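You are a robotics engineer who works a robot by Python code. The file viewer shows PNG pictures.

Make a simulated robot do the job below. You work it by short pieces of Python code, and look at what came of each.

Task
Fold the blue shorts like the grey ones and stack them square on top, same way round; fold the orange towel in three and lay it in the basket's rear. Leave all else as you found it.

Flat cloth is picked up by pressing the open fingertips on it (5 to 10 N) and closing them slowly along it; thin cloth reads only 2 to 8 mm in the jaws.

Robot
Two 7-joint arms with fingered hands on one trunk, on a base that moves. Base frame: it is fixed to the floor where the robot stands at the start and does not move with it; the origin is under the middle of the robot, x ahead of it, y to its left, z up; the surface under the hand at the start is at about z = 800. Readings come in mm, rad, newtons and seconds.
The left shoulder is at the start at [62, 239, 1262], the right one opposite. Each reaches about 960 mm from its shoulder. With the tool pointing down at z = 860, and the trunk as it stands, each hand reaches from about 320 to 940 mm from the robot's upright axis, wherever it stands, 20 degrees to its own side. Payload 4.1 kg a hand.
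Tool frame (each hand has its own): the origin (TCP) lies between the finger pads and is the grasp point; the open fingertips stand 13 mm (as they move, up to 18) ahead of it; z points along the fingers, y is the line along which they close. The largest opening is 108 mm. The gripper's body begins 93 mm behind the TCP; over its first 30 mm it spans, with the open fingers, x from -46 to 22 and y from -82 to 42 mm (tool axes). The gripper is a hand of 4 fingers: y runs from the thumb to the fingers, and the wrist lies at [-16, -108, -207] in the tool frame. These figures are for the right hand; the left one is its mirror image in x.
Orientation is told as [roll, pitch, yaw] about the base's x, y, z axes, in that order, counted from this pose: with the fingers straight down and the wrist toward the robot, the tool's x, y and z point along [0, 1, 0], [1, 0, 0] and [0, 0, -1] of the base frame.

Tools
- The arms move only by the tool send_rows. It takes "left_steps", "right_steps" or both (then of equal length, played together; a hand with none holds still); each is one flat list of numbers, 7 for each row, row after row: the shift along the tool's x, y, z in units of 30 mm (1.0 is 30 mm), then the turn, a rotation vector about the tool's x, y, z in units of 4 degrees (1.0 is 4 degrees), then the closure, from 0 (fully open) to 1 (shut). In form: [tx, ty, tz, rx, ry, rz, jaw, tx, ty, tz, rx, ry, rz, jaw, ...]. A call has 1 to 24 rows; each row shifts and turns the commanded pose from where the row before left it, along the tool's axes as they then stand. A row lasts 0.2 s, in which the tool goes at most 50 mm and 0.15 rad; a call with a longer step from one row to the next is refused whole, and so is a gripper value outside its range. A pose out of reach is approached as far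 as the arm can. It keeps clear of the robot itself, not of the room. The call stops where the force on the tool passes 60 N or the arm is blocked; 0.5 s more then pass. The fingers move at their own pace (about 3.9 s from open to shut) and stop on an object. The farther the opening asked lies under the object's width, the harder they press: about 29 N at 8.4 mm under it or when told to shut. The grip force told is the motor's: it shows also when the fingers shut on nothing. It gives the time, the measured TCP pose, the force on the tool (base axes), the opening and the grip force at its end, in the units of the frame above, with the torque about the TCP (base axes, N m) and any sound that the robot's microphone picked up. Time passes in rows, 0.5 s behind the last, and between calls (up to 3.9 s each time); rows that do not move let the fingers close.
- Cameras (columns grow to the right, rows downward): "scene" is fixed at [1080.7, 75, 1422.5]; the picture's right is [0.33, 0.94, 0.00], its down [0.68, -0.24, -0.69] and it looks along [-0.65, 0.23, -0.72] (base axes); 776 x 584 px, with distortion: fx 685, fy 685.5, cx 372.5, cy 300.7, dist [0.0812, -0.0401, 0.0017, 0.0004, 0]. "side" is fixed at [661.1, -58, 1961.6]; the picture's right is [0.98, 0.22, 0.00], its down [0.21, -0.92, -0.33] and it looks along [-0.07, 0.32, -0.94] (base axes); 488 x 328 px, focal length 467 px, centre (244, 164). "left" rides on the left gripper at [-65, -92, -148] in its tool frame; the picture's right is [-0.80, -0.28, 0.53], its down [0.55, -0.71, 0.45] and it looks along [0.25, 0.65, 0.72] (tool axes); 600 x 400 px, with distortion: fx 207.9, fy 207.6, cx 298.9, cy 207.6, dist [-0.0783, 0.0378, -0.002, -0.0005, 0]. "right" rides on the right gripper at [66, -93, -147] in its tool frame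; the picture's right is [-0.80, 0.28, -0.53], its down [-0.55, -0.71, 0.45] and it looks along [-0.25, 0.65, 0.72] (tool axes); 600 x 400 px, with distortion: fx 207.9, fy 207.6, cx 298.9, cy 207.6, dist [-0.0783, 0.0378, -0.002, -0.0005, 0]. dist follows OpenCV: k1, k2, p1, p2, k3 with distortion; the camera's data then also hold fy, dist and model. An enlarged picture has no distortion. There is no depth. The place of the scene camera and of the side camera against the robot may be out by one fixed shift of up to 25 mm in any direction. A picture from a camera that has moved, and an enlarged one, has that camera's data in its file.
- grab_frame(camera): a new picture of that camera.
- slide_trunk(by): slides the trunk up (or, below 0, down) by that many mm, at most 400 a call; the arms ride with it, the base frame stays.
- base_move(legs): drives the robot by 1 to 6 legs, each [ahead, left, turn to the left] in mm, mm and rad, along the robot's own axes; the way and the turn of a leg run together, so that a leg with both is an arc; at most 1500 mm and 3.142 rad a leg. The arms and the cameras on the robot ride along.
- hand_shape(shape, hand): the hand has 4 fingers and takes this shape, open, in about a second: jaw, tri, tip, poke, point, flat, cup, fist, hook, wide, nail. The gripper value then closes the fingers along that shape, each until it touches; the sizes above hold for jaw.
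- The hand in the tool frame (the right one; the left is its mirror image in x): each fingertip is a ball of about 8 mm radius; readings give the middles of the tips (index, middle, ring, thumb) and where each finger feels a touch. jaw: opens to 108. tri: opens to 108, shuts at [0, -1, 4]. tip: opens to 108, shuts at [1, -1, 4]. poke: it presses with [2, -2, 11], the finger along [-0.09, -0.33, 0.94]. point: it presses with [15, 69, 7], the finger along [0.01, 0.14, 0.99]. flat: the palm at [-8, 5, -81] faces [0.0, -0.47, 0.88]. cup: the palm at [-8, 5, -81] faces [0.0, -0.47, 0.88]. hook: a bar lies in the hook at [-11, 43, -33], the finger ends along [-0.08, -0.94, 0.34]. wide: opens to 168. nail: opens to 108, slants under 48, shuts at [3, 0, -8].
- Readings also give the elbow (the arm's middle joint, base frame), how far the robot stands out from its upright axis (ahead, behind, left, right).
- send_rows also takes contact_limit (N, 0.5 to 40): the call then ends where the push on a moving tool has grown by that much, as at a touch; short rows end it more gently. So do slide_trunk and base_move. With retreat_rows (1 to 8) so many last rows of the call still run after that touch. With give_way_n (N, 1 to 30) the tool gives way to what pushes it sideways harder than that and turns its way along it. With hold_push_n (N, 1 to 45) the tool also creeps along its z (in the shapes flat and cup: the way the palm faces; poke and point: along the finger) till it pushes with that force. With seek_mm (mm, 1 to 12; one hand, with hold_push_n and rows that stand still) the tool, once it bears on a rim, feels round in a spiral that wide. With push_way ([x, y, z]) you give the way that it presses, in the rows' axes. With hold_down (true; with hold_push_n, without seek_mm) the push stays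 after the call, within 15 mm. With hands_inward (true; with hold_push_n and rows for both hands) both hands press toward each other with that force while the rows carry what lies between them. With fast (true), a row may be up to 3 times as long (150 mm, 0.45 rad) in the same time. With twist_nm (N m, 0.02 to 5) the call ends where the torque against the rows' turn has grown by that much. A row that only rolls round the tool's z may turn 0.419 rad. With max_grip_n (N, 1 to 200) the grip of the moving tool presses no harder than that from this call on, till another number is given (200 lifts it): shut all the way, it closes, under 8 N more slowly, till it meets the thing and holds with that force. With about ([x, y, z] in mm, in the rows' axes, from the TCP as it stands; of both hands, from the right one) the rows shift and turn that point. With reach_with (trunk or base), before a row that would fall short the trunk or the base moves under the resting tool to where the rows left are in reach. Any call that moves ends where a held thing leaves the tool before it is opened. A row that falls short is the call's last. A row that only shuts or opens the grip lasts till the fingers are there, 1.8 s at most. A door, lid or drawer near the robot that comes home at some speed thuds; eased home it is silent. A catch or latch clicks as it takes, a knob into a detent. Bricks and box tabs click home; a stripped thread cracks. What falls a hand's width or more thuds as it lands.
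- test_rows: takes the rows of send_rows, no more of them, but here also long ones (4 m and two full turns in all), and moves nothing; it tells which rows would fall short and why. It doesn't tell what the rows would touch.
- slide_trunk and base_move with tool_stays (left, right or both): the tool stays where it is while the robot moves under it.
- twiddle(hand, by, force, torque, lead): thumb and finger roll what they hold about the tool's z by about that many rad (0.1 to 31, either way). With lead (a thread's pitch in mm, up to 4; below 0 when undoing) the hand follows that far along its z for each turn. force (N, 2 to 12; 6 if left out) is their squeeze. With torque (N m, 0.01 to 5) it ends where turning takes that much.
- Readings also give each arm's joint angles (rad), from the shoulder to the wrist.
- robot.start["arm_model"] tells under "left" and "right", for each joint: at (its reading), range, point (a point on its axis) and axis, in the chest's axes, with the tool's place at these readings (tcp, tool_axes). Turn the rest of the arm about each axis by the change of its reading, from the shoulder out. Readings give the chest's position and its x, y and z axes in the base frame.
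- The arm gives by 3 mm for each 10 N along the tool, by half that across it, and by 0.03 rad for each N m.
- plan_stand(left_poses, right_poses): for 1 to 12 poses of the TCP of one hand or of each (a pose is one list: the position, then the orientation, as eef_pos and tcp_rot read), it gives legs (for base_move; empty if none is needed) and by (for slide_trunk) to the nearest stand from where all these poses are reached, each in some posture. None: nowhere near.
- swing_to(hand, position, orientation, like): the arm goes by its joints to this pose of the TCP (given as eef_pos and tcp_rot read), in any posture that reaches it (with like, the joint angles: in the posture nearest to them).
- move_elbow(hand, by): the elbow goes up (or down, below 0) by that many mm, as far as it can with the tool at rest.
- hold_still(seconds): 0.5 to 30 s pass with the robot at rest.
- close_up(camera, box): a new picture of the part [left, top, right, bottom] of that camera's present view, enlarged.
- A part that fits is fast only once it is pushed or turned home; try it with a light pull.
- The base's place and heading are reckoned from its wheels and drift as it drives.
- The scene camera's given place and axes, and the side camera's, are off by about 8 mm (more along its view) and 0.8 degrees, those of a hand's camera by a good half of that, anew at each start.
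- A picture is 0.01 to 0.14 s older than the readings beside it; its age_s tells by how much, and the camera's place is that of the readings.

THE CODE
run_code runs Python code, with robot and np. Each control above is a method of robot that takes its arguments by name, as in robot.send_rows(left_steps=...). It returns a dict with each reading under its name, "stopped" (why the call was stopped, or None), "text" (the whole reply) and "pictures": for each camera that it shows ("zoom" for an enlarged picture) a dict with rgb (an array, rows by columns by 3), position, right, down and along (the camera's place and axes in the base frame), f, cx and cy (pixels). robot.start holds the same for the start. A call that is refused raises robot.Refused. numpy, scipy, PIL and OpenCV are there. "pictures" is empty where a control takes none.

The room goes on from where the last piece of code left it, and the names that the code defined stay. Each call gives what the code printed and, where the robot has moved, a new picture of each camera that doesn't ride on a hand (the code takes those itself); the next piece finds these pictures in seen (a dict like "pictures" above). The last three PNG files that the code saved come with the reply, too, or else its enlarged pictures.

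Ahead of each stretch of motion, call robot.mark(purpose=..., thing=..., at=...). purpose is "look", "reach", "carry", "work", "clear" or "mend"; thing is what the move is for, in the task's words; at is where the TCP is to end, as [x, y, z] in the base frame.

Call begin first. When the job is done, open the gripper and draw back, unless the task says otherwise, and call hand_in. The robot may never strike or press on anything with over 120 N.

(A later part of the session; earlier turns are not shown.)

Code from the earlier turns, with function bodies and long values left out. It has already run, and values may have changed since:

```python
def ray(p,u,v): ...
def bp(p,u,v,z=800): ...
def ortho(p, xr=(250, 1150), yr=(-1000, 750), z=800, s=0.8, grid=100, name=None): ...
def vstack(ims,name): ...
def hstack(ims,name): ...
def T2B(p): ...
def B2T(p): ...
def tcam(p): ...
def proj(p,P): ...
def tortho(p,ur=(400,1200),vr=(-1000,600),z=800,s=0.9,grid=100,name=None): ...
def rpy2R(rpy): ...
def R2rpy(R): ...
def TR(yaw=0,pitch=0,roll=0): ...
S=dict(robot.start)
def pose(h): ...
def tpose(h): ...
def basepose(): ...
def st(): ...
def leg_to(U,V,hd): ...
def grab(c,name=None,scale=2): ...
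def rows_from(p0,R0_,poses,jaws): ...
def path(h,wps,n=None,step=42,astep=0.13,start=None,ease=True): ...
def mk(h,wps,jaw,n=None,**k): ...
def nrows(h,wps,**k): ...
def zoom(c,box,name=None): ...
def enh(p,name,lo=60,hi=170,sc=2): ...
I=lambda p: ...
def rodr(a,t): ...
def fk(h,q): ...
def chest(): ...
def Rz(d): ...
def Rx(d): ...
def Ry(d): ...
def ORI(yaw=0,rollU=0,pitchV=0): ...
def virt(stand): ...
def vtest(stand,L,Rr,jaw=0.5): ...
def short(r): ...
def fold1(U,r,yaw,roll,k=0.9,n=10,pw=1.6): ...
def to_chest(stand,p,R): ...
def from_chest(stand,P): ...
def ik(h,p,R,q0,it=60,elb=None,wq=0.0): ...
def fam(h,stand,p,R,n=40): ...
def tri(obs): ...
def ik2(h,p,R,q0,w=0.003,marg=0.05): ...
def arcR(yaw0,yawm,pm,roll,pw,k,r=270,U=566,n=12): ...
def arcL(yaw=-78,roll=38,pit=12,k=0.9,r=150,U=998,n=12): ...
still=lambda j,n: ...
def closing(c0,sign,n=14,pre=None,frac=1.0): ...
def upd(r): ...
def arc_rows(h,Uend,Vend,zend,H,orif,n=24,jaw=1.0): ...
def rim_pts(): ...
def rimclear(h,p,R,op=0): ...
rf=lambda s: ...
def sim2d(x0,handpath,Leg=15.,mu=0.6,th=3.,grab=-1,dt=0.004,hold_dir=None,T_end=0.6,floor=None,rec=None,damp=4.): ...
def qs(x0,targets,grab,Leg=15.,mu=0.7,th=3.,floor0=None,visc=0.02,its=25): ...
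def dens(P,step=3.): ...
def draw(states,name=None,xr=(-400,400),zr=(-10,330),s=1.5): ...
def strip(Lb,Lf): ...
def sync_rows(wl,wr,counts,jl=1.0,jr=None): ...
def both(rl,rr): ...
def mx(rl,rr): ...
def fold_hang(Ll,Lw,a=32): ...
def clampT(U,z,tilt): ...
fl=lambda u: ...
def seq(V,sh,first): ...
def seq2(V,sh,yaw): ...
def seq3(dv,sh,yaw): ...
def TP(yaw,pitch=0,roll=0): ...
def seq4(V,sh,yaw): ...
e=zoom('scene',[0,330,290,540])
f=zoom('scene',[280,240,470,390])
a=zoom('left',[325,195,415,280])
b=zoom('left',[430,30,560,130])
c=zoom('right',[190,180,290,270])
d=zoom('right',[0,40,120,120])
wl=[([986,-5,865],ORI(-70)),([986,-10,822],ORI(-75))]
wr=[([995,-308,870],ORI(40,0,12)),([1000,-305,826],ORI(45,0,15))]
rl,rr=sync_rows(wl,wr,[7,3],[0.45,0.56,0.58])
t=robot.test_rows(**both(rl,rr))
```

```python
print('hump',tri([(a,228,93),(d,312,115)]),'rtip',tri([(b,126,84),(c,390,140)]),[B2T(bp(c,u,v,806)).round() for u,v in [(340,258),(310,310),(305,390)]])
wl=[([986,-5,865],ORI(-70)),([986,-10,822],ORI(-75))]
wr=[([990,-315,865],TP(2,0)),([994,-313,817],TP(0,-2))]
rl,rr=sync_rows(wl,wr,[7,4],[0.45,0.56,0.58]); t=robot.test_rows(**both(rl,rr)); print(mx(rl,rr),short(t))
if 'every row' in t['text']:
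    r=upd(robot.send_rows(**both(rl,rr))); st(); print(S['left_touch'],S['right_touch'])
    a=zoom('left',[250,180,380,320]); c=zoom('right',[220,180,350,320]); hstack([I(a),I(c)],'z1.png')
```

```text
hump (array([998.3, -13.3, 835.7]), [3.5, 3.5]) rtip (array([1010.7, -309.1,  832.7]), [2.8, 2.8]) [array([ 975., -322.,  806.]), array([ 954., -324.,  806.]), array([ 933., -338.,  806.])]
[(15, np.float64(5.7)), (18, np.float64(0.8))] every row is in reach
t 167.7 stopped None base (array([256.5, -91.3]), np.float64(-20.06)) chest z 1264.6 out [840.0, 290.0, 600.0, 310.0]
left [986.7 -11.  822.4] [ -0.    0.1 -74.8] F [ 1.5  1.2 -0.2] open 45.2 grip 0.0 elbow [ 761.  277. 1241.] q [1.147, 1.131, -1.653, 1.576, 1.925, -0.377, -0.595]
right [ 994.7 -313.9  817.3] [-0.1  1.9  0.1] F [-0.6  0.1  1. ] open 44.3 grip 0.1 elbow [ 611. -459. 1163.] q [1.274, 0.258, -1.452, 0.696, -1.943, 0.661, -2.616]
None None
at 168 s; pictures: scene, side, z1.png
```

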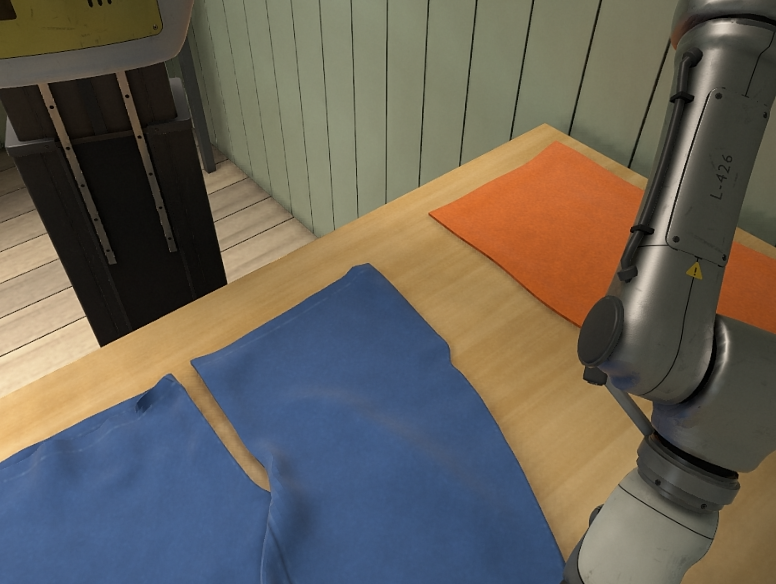

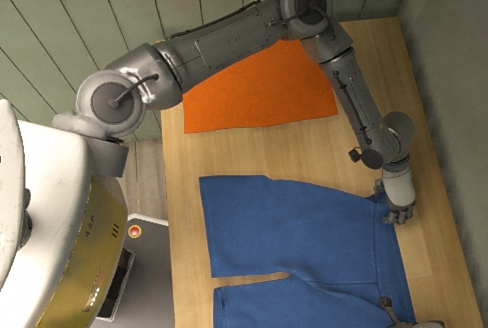

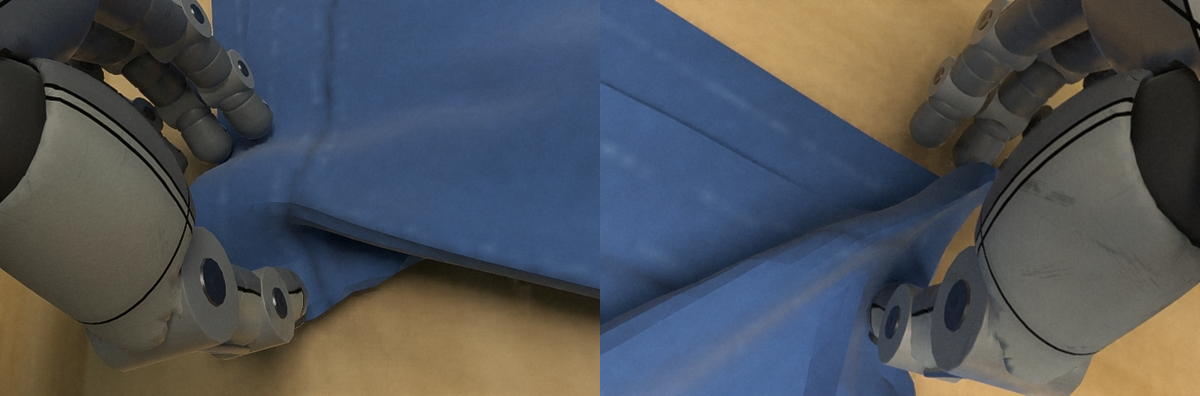

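```python
n=11; rl=[];rr=[]
for c in np.linspace(.58,1,n+1)[1:]: rl+=[0,0,2/n/30,0,0,0,float(c)]; rr+=[0,-9/n/30,3/n/30,0,0,0,float(c)]
r=upd(robot.send_rows(left_steps=rl+still(1.0,2),right_steps=rr+still(1.0,2),max_grip_n=20)); st()
if S['left_opening']>1.5 and S['right_opening']>1.5:
    wl=[([988,22,832],ORI(-75))]; wr=[([990,-338,830],TP(0,-2))]
    rl,rr=sync_rows(wl,wr,[6],1.0); print(short(robot.test_rows(**both(rl,rr))))
    r=upd(robot.send_rows(**both(rl,rr))); st()
Q={c:grab(c) for c in ['left','right','side','scene']}
hstack([I(Q['left']),I(Q['right'])],'h.png')
hstack([tortho(Q[c],ur=(420,1080),vr=(-520,260),z=803,s=1.0,grid=50) for c in ['side','scene']],'o.png')
```

```text
t 171.8 stopped None base (array([256.5, -91.3]), np.float64(-20.06)) chest z 1264.6 out [820.0, 290.0, 600.0, 320.0]
left [986.6 -11.  820.4] [ -0.    0.1 -74.8] F [ 0.1  2.1 -1.2] open 7.2 grip 20.1 elbow [ 761.  276. 1240.] q [1.141, 1.127, -1.649, 1.571, 1.927, -0.377, -0.6]
right [ 985.2 -313.9  814.7] [-0.1  1.9  0.1] F [ 0.2 -1.2  2.3] open 9.2 grip 20.4 elbow [ 608. -468. 1165.] q [1.274, 0.284, -1.473, 0.761, -1.976, 0.665, -2.553]
every row is in reach
t 173.5 stopped None base (array([256.5, -91.3]), np.float64(-20.06)) chest z 1264.8 out [830.0, 290.0, 620.0, 320.0]
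left [988.4  17.6 832.6] [ -0.1  -0.5 -75.5] F [-1.4 -7.8 -0.9] open 3.8 grip 19.5 elbow [ 750.  297. 1244.] q [1.103, 1.187, -1.576, 1.569, 2.016, -0.438, -0.731]
right [ 989.6 -333.6  829.8] [0.1 1.9 0.3] F [-1.8  8.7 -0.4] open 7.4 grip 19.9 elbow [ 606. -481. 1172.] q [1.279, 0.323, -1.454, 0.766, -1.929, 0.672, -2.62]
at 174 s; pictures: scene, side, h.png, o.png
```

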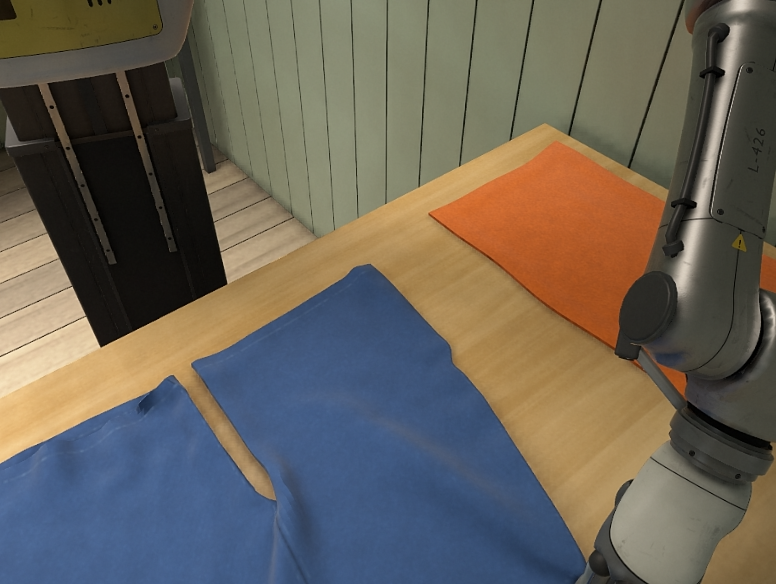

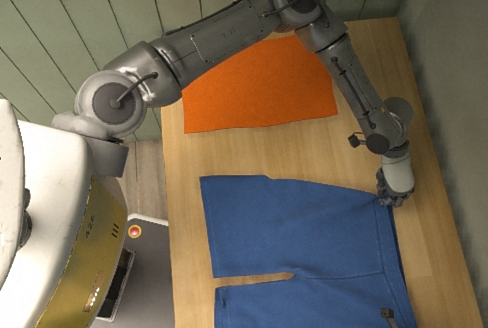

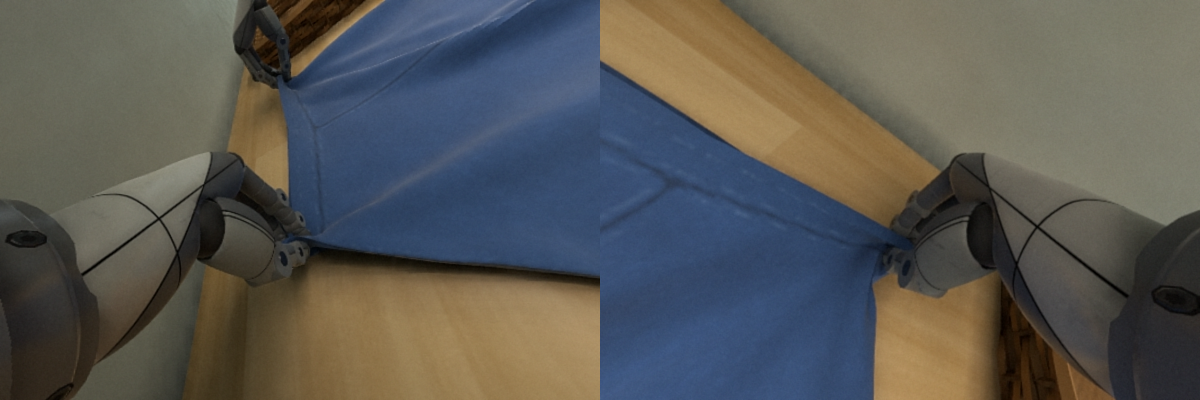

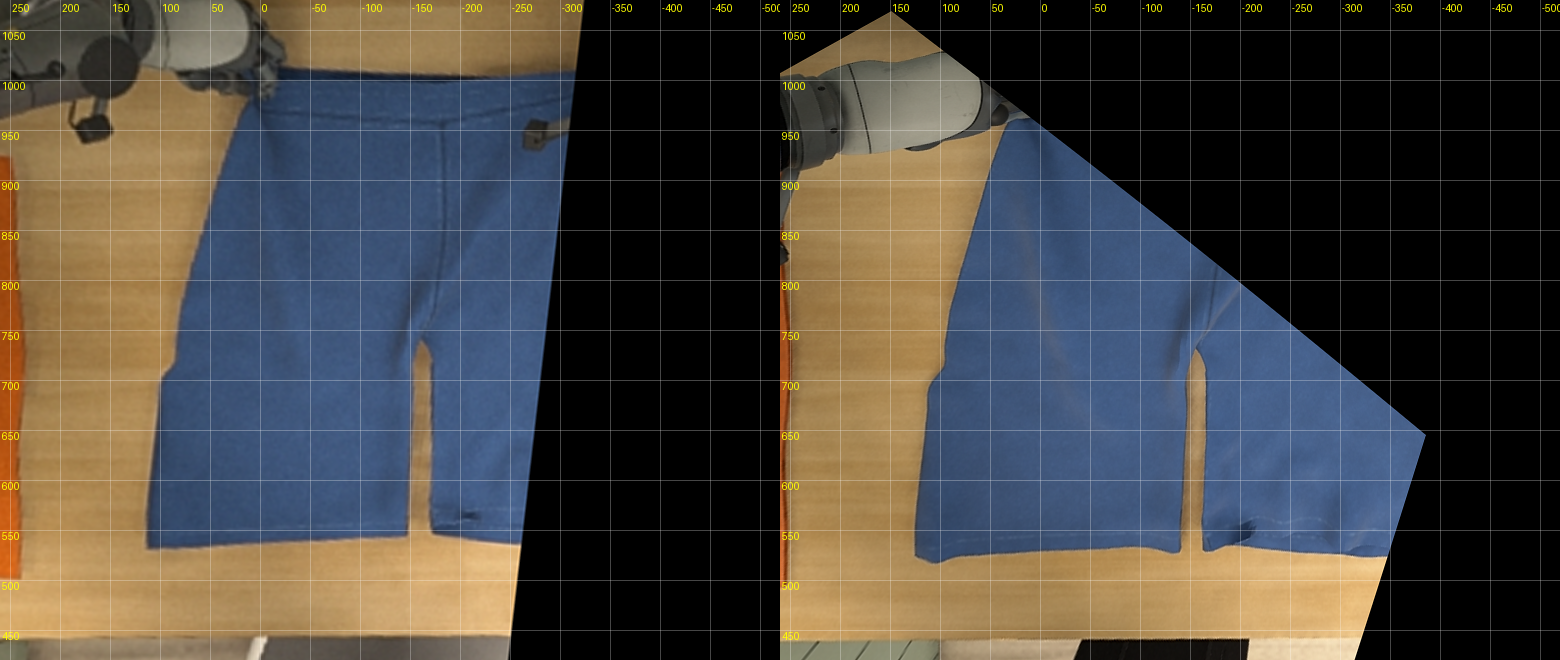

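```python
wl=[([988,10,824],ORI(-76)),([988,10,824],ORI(-76)),([988,10,824],ORI(-76))]
wr=[([990,-334,822],TP(0,-2)),([994,-340,826],TP(0,-2)),([950,-335,900],TP(5,0))]
rl,rr=sync_rows(wl,wr,[2,5,4],1.0,[1,1,0.7,0.5]); t=robot.test_rows(**both(rl,rr)); print(mx(rl,rr),short(t))
r=upd(robot.send_rows(**both(rl,rr))); st()
Q={c:grab(c) for c in ['left','right']}
hstack([I(Q['left']),I(Q['right'])],'h0.png')
rr=mk('right',[([700,-150,930],ORI(50)),([575,60,895],ORI(80)),([556,96,860],ORI(83))],0.45,step=40); t=robot.test_rows(right_steps=rr); print(len(rr)//7,mx(None,rr),short(t))
if 'every row' in t['text']:
    robot.mark(purpose='reach',thing='blue shorts, left hem corner',at=T2B([556,96,814]).tolist())
    r=upd(robot.send_rows(right_steps=rr)); st()
    Q={c:grab(c) for c in ['left','right']}
    hstack([I(Q['left']),I(Q['right'])],'h.png')
    hstack([tortho(Q['left'],ur=(650,1080),vr=(-520,100),z=803,s=1.3,grid=50),tortho(Q['right'],ur=(450,700),vr=(0,300),z=803,s=2.2,grid=50)],'o.png')
```

```text
[(8, np.float64(0.4)), (31, np.float64(1.3))] every row is in reach
t 176.4 stopped None base (array([256.5, -91.3]), np.float64(-20.06)) chest z 1264.7 out [810.0, 290.0, 610.0, 390.0]
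left [987.7  13.9 823.2] [  0.1   0.3 -76. ] F [ 0.6  1.6 -1.1] open 2.9 grip 20.1 elbow [ 753.  290. 1238.] q [1.101, 1.164, -1.587, 1.553, 1.995, -0.435, -0.721]
right [ 949.6 -339.5  900.7] [-0.2  0.   4.6] F [-0.2 -0.8  0.6] open 46.0 grip 0.0 elbow [ 586. -546. 1227.] q [1.363, 0.536, -1.477, 1.161, -2.0, 0.742, -2.457]
18 [(36, np.float64(5.5))] every row is in reach
t 181.3 stopped None base (array([256.5, -91.3]), np.float64(-20.06)) chest z 1264.2 out [710.0, 290.0, 610.0, 320.0]
left [988.   13.8 823. ] [  0.1   0.4 -76. ] F [-1.   1.2 -1.1] open 2.6 grip 19.7 elbow [ 754.  290. 1238.] q [1.105, 1.162, -1.592, 1.553, 1.991, -0.435, -0.716]
right [555.6  95.5 861.6] [ 0.2 -0.3 83.2] F [0.2 0.3 1.7] open 58.5 grip 0.1 elbow [ 627. -328. 1158.] q [1.351, -0.077, -1.599, 1.663, -2.121, 0.749, -2.791]
at 181 s; pictures: scene, side, h0.png, h.png, o.png
```

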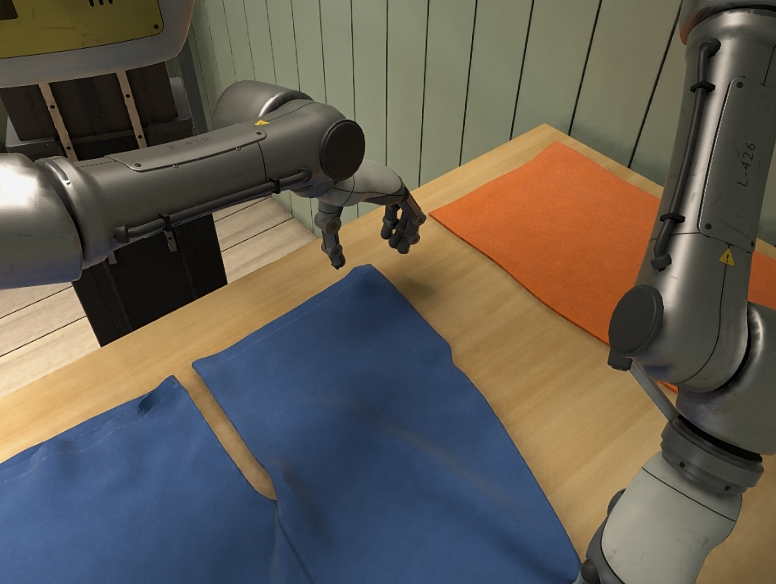

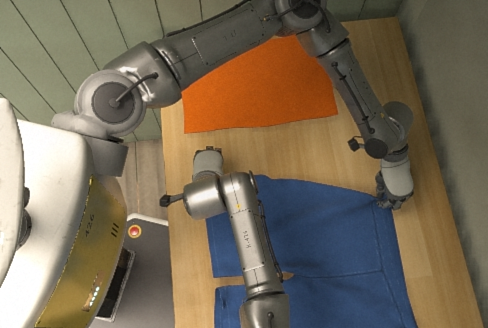

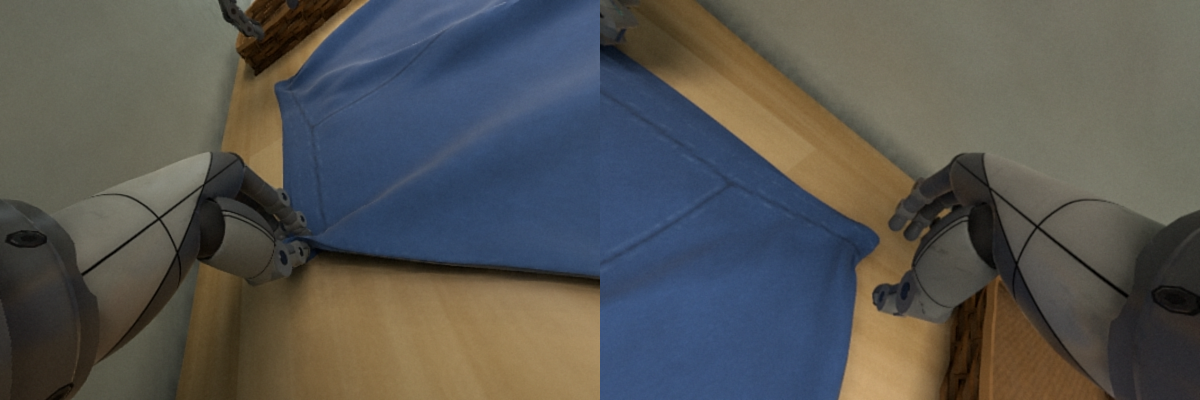

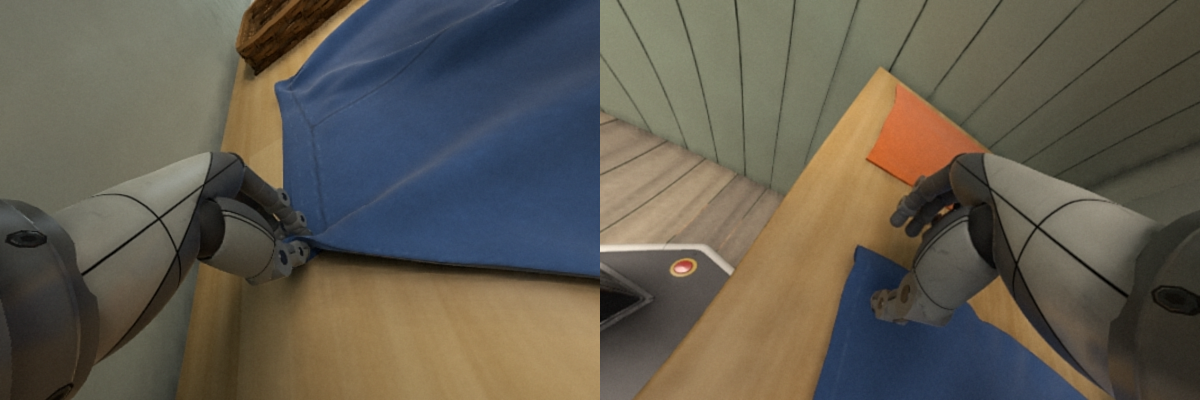

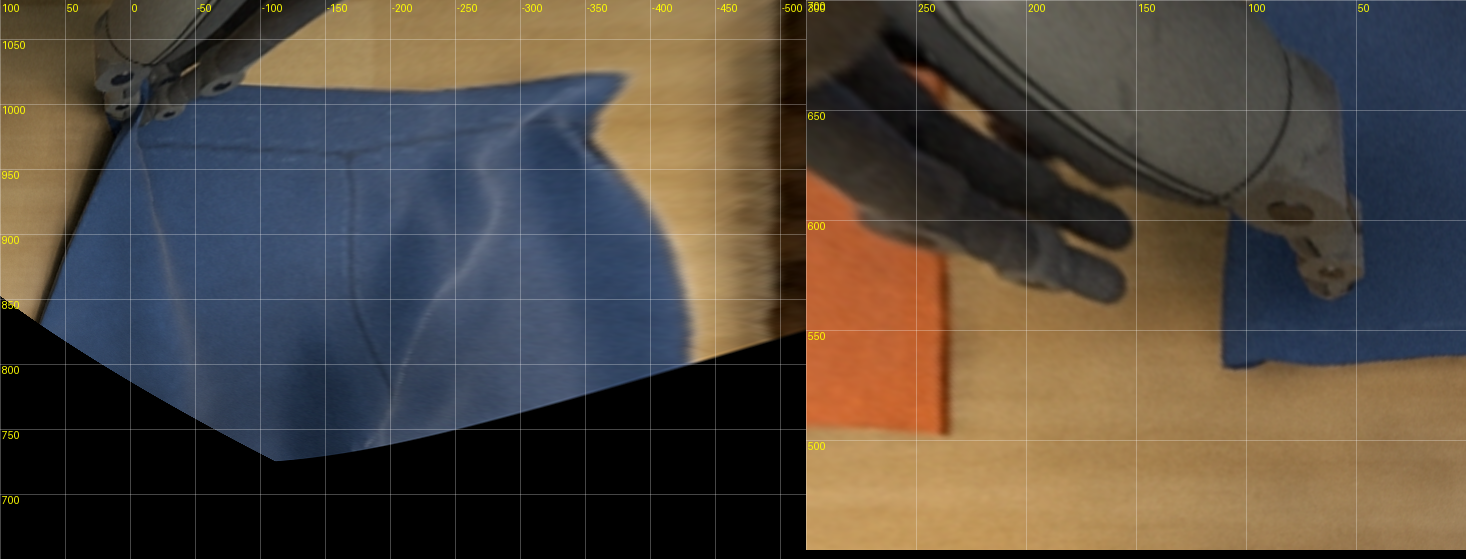

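```python
_,rr=sync_rows(None,[([555,95,818],ORI(83,0.5))],[4],[0.46,0.57])
r=upd(robot.send_rows(right_steps=rr))
r=upd(robot.send_rows(right_steps=[0,0,.1,0,0,0,.57]+still(.57,4),hold_push_n=6)); st(); print(S['right_touch'])
r=upd(robot.send_rows(right_steps=closing(.57,-1,n=11,frac=0.9),hold_push_n=6,max_grip_n=15)); st()
b=zoom('right',[220,180,360,330],'z1.png'); c=zoom('scene',[280,210,440,330],'z2.png')
```

```text
t 184.1 stopped None base (array([256.6, -91.4]), np.float64(-20.06)) chest z 1264.6 out [710.0, 290.0, 610.0, 320.0]
left [987.9  13.7 823.1] [  0.1   0.3 -76. ] F [-1.   1.  -1.6] open 2.6 grip 19.6 elbow [ 754.  289. 1238.] q [1.105, 1.161, -1.59, 1.552, 1.993, -0.435, -0.717]
right [554.9  95.1 814.6] [-0.  -0.2 82.7] F [1.3 0.3 6.8] open 46.1 grip 0.0 elbow [ 605. -334. 1104.] q [1.192, -0.087, -1.618, 1.592, -2.197, 0.759, -2.885]
None
t 187.4 stopped None base (array([256.5, -91.3]), np.float64(-20.06)) chest z 1264.5 out [710.0, 290.0, 610.0, 310.0]
left [987.8  13.8 823.1] [  0.1   0.3 -76. ] F [-1.2  1.1 -1.6] open 2.6 grip 19.9 elbow [ 754.  289. 1238.] q [1.105, 1.161, -1.59, 1.552, 1.993, -0.435, -0.717]
right [552.3  75.1 813. ] [ 0.1 -0.7 82.7] F [0.2 0.6 5.8] open 13.7 grip 15.0 elbow [ 605. -356. 1104.] q [1.187, -0.033, -1.63, 1.649, -2.217, 0.747, -2.871]
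at 187 s; pictures: scene, side, z1.png, z2.png
```

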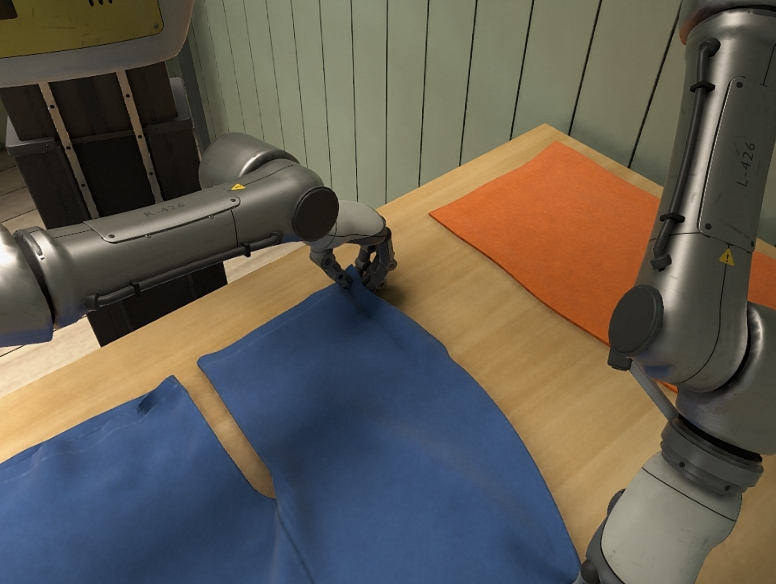

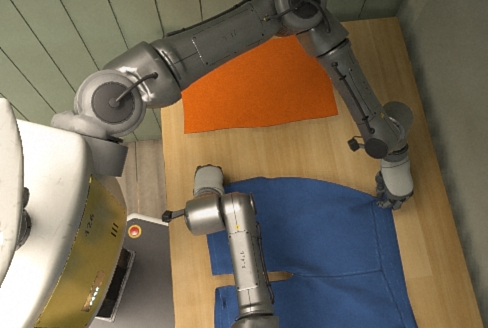

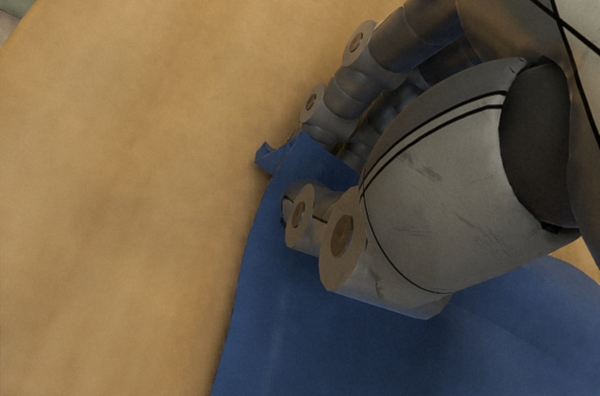

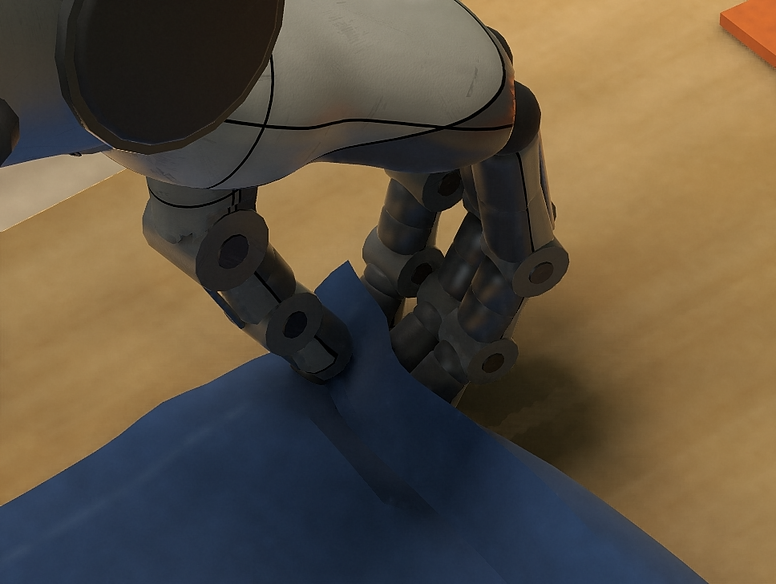

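```python
wr=[([552,60,880],ORI(83,6)),([552,-15,985],ORI(80,16)),([552,-100,1052],ORI(77,26)),([552,-168,1072],ORI(76,31))]
wl=[([988,0,865],ORI(-76,3,0)),([988,-60,925],ORI(-77,10,2)),([988,-125,960],ORI(-77,18,4)),([988,-183,968],ORI(-77,23,6))]
rl,rr=sync_rows(wl,wr,[4,5,4,4],1.0); t=robot.test_rows(**both(rl,rr)); print(mx(rl,rr),short(t))
wr2=[([552,-178,1040],ORI(76,31)),([552,-222,1015],ORI(76,31)),([552,-277,968],ORI(76,31)),([552,-332,913],ORI(76,31)),([552,-385,862],ORI(76,30))]
wl2=[([988,-192,952],ORI(-77,24,7)),([988,-220,930],ORI(-77,26,8)),([988,-255,898],ORI(-77,28,10)),([988,-290,867],ORI(-77,30,12)),([988,-322,840],ORI(-76,31,14)),([988,-345,845],ORI(-76,24,15))]
b,hd=basepose(); stand=(b[0],b[1],hd,S['chest position'][2])
t2=vtest(stand,wl+wl2,wr+wr2+wr2[-1:]); print(short(t2))
if 'every row' in t['text'] and 'every row' in t2['text']:
    robot.mark(purpose='work',thing='blue shorts: fold leg on leg',at=T2B(wr2[-1][0]).tolist())
    r=upd(robot.send_rows(**both(rl,rr))); st()
    a=zoom('scene',[30,200,290,480],'z1.png'); b=zoom('right',[140,270,340,400],'z2.png'); Q=grab('left','h.png')
```

```text
[(20, np.float64(2.1)), (30, np.float64(2.6))] every row is in reach
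every row is in reach
t 192.3 stopped None base (array([256.5, -91.3]), np.float64(-20.06)) chest z 1263.8 out [780.0, 290.0, 460.0, 500.0]
left [ 988.7 -184.6  967.6] [ 11.8  20.9 -73.3] F [-3.8  2.4 -1.3] open 2.5 grip 19.9 elbow [ 803.  107. 1355.] q [1.665, 0.798, -1.908, 1.616, 1.517, -0.757, 0.182]
right [ 552.6 -167.8 1071.1] [  8.  -29.6  74.3] F [-1.1 -0.7 -0.1] open 6.5 grip 14.7 elbow [ 499. -626. 1398.] q [1.756, 0.956, -1.897, 2.34, -2.152, -0.171, -2.548]
at 193 s; pictures: scene, side, z1.png, z2.png, h.png
```

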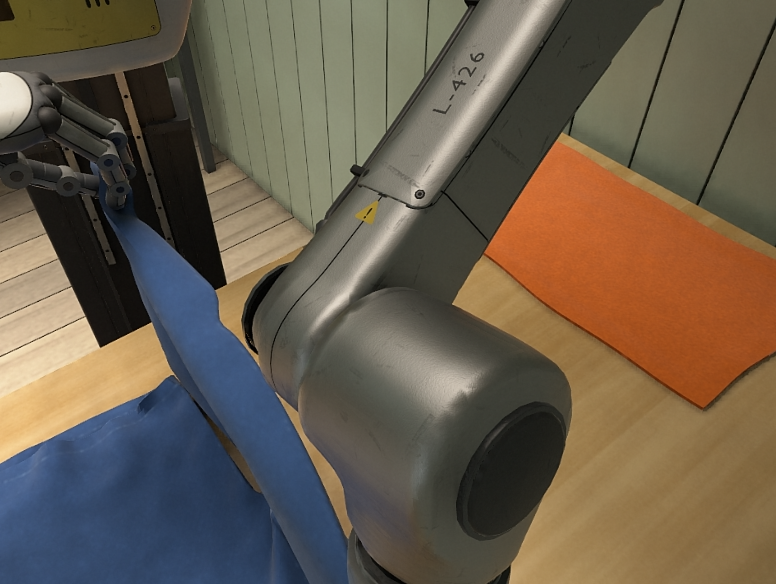

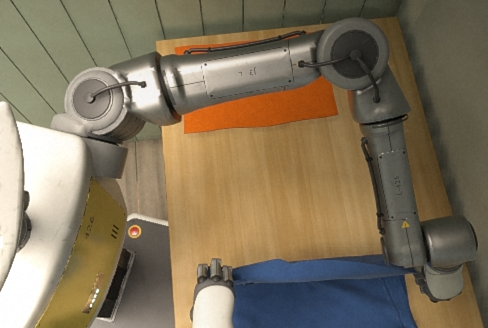

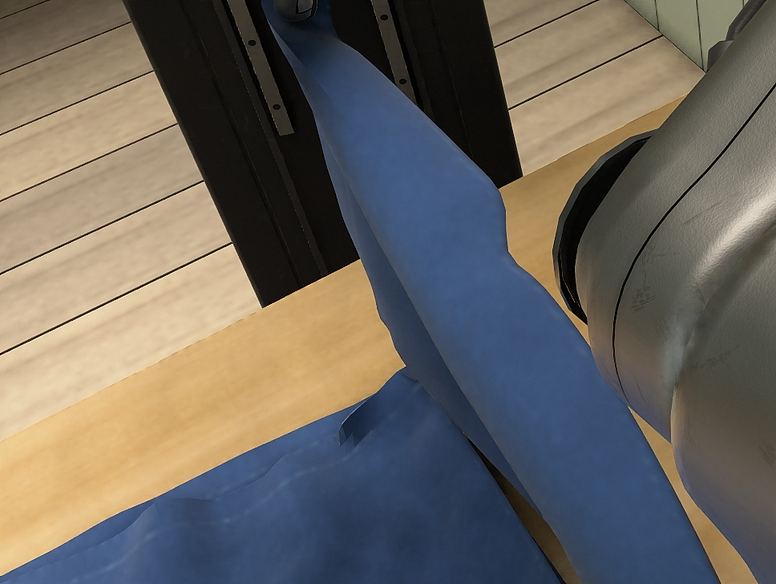

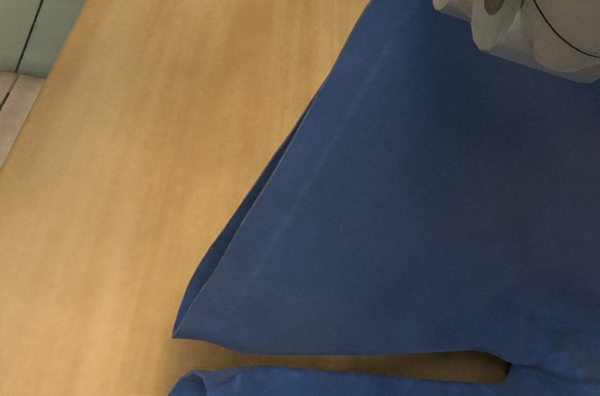

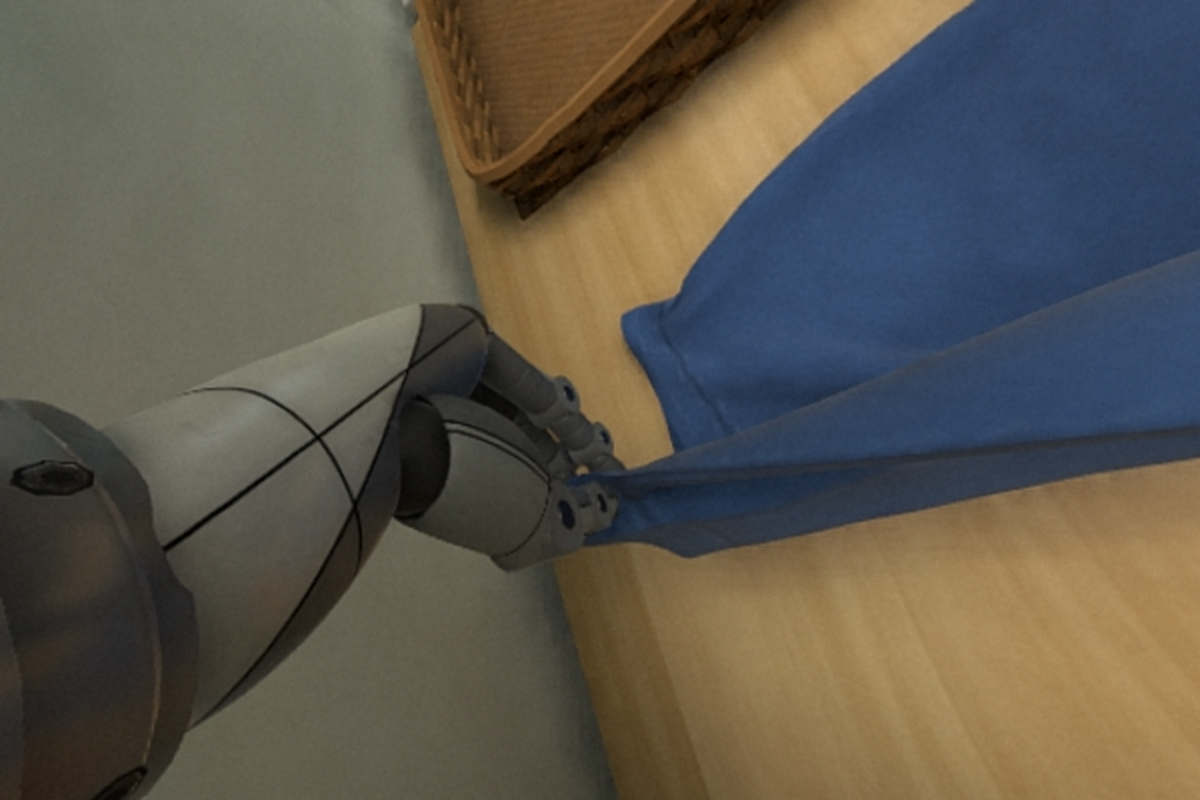

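```python
wr2=[([552,-184,1055],ORI(76,31)),([552,-230,1026],ORI(76,31)),([552,-286,976],ORI(76,31)),([552,-343,918],ORI(76,31)),([552,-398,863],ORI(76,30))]
rl,rr=sync_rows(wl2[:5],wr2,[2,3,4,4,5],1.0); t=robot.test_rows(**both(rl,rr)); print(mx(rl,rr),short(t))
if 'every row' in t['text']:
    r=upd(robot.send_rows(**both(rl,rr))); st()
    Q={c:grab(c) for c in ['left','right']}
    hstack([I(Q['left']),I(Q['right'])],'h.png')
    sd=zoom('side',[190,200,440,328]); 
    hstack([tortho(sd,ur=(500,1100),vr=(-400,-50),z=803,s=1.3,grid=50),tortho(Q['left'],ur=(500,1100),vr=(-550,-50),z=805,s=1.3,grid=50)],'o.png')
```

```text
[(13, np.float64(0.7)), (21, np.float64(0.3))] every row is in reach
t 197.8 stopped None base (array([256.5, -91.3]), np.float64(-20.06)) chest z 1265.1 out [820.0, 290.0, 310.0, 570.0]
left [ 987.8 -322.9  839.6] [ 23.2  25.3 -67. ] F [-0.   2.3 -2.3] open 2.5 grip 19.9 elbow [ 768.  -69. 1230.] q [1.494, 0.244, -1.967, 1.037, 1.375, -0.815, 0.295]
right [ 550.5 -397.   862.1] [  7.8 -29.   73.6] F [-1.6 -0.8  0.7] open 6.5 grip 14.9 elbow [ 449. -681. 1302.] q [1.447, 1.058, -2.295, 1.819, -2.693, -0.766, -2.538]
at 199 s; pictures: scene, side, h.png, o.png
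```

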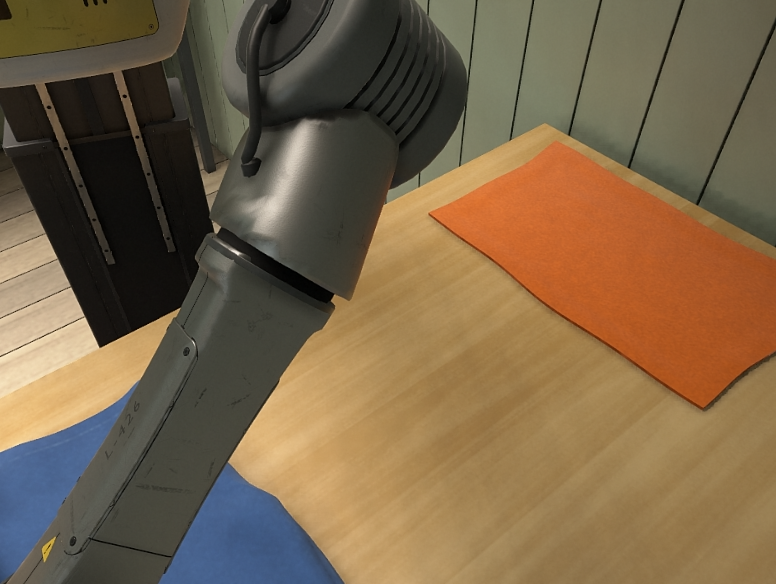

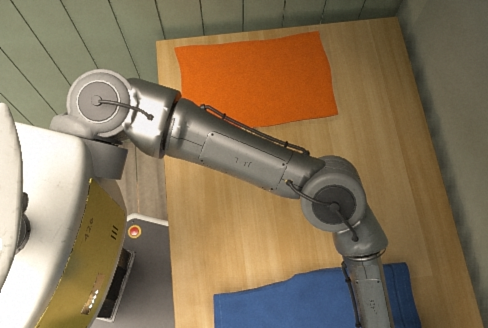

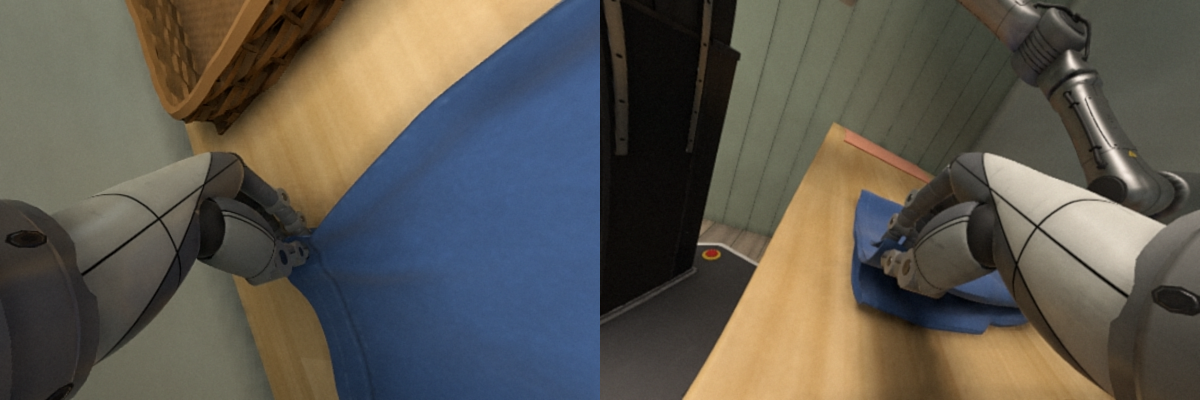

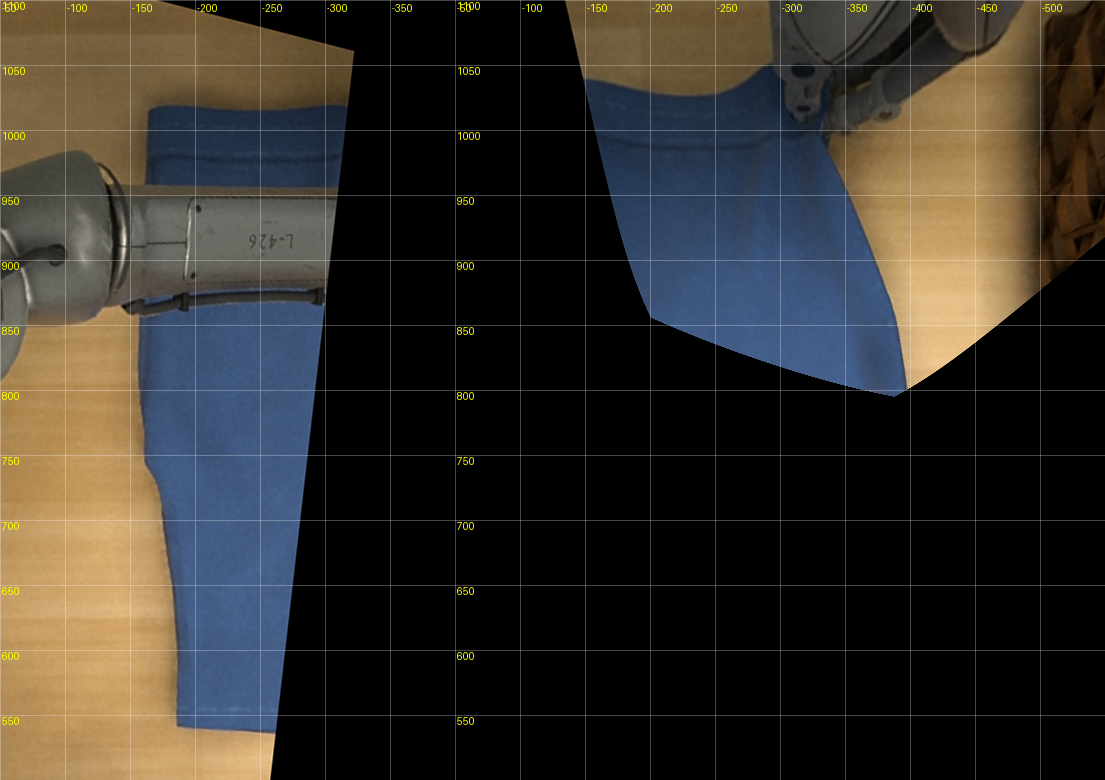

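```python
import inspect
st()
ps=grab('scene','s.png'); pd=grab('side','d.png')
```

```text
t 197.8 stopped None base (array([256.5, -91.3]), np.float64(-20.06)) chest z 1265.1 out [820.0, 290.0, 310.0, 570.0]
left [ 987.8 -322.9  839.6] [ 23.2  25.3 -67. ] F [-0.   2.3 -2.3] open 2.5 grip 19.9 elbow [ 768.  -69. 1230.] q [1.494, 0.244, -1.967, 1.037, 1.375, -0.815, 0.295]
right [ 550.5 -397.   862.1] [  7.8 -29.   73.6] F [-1.6 -0.8  0.7] open 6.5 grip 14.9 elbow [ 449. -681. 1302.] q [1.447, 1.058, -2.295, 1.819, -2.693, -0.766, -2.538]
at 199 s; pictures: s.png, d.png
```

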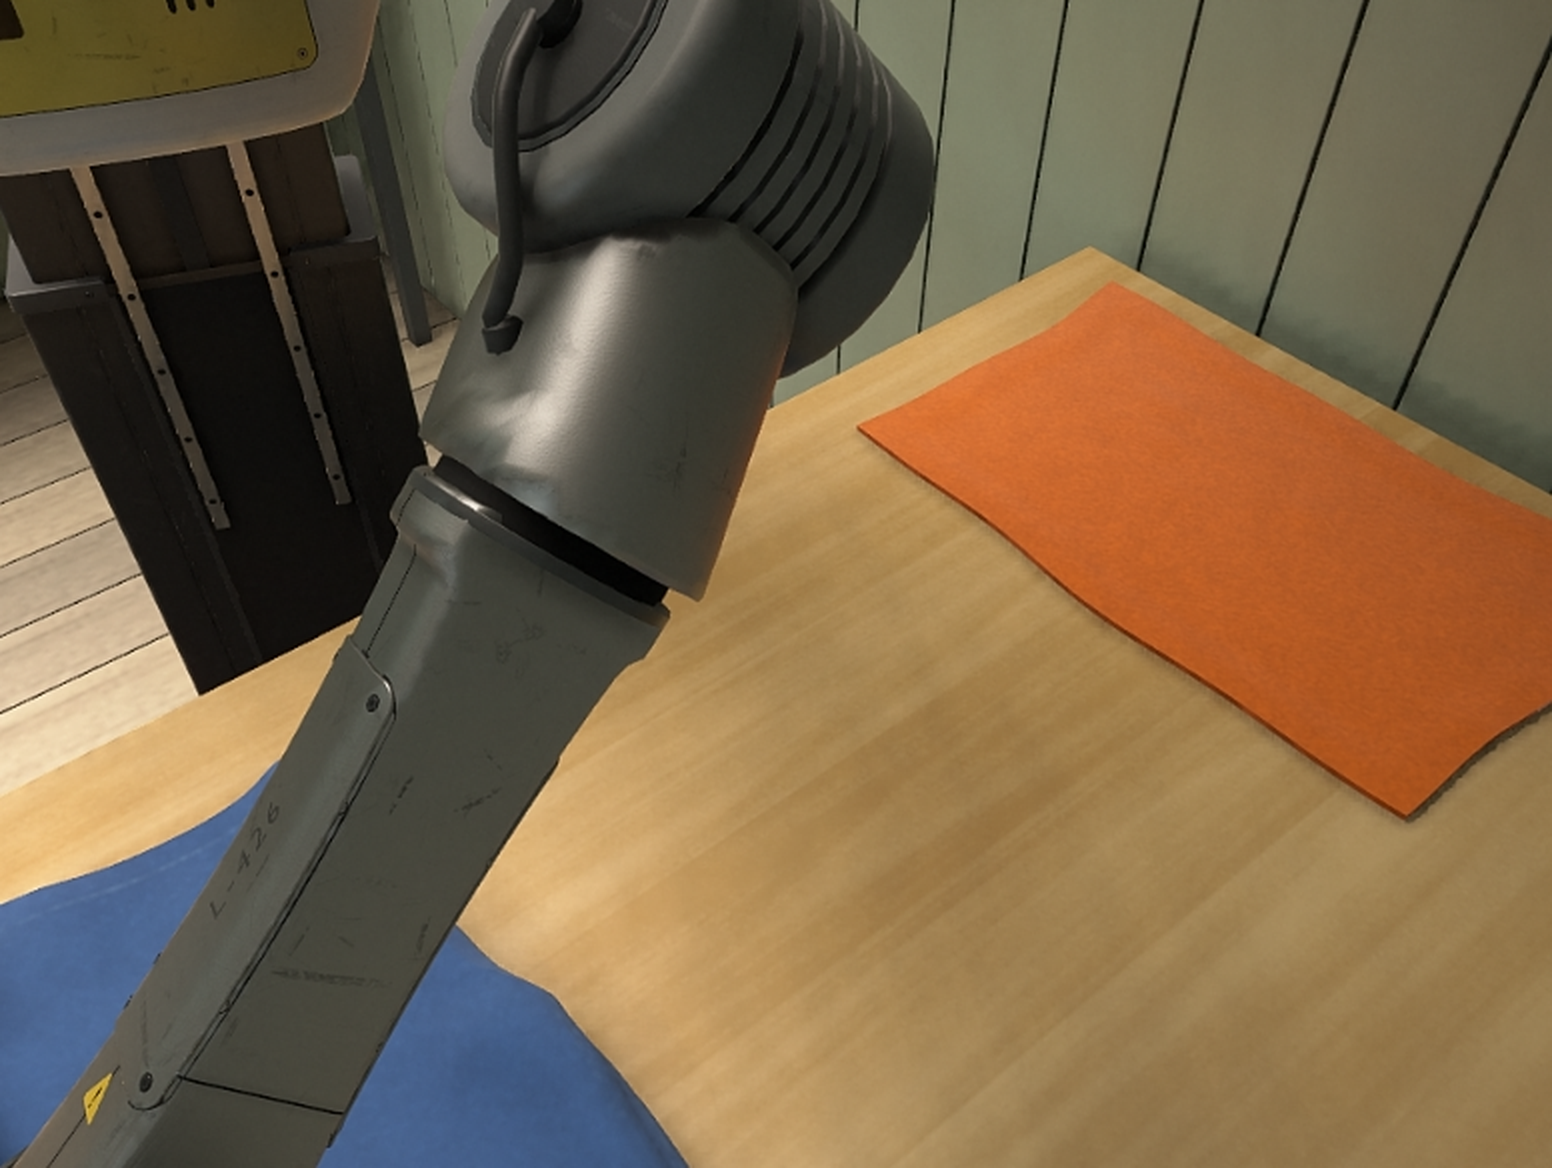

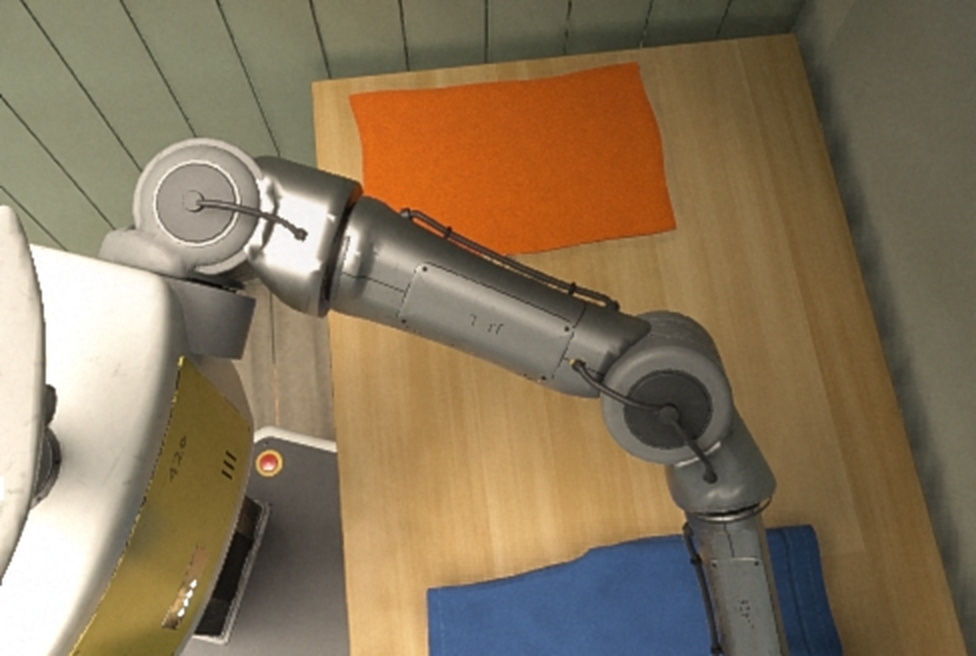

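```python
pl=grab('left','l.png'); pr=grab('right','r.png')
```

```text
at 199 s; pictures: l.png, r.png
```

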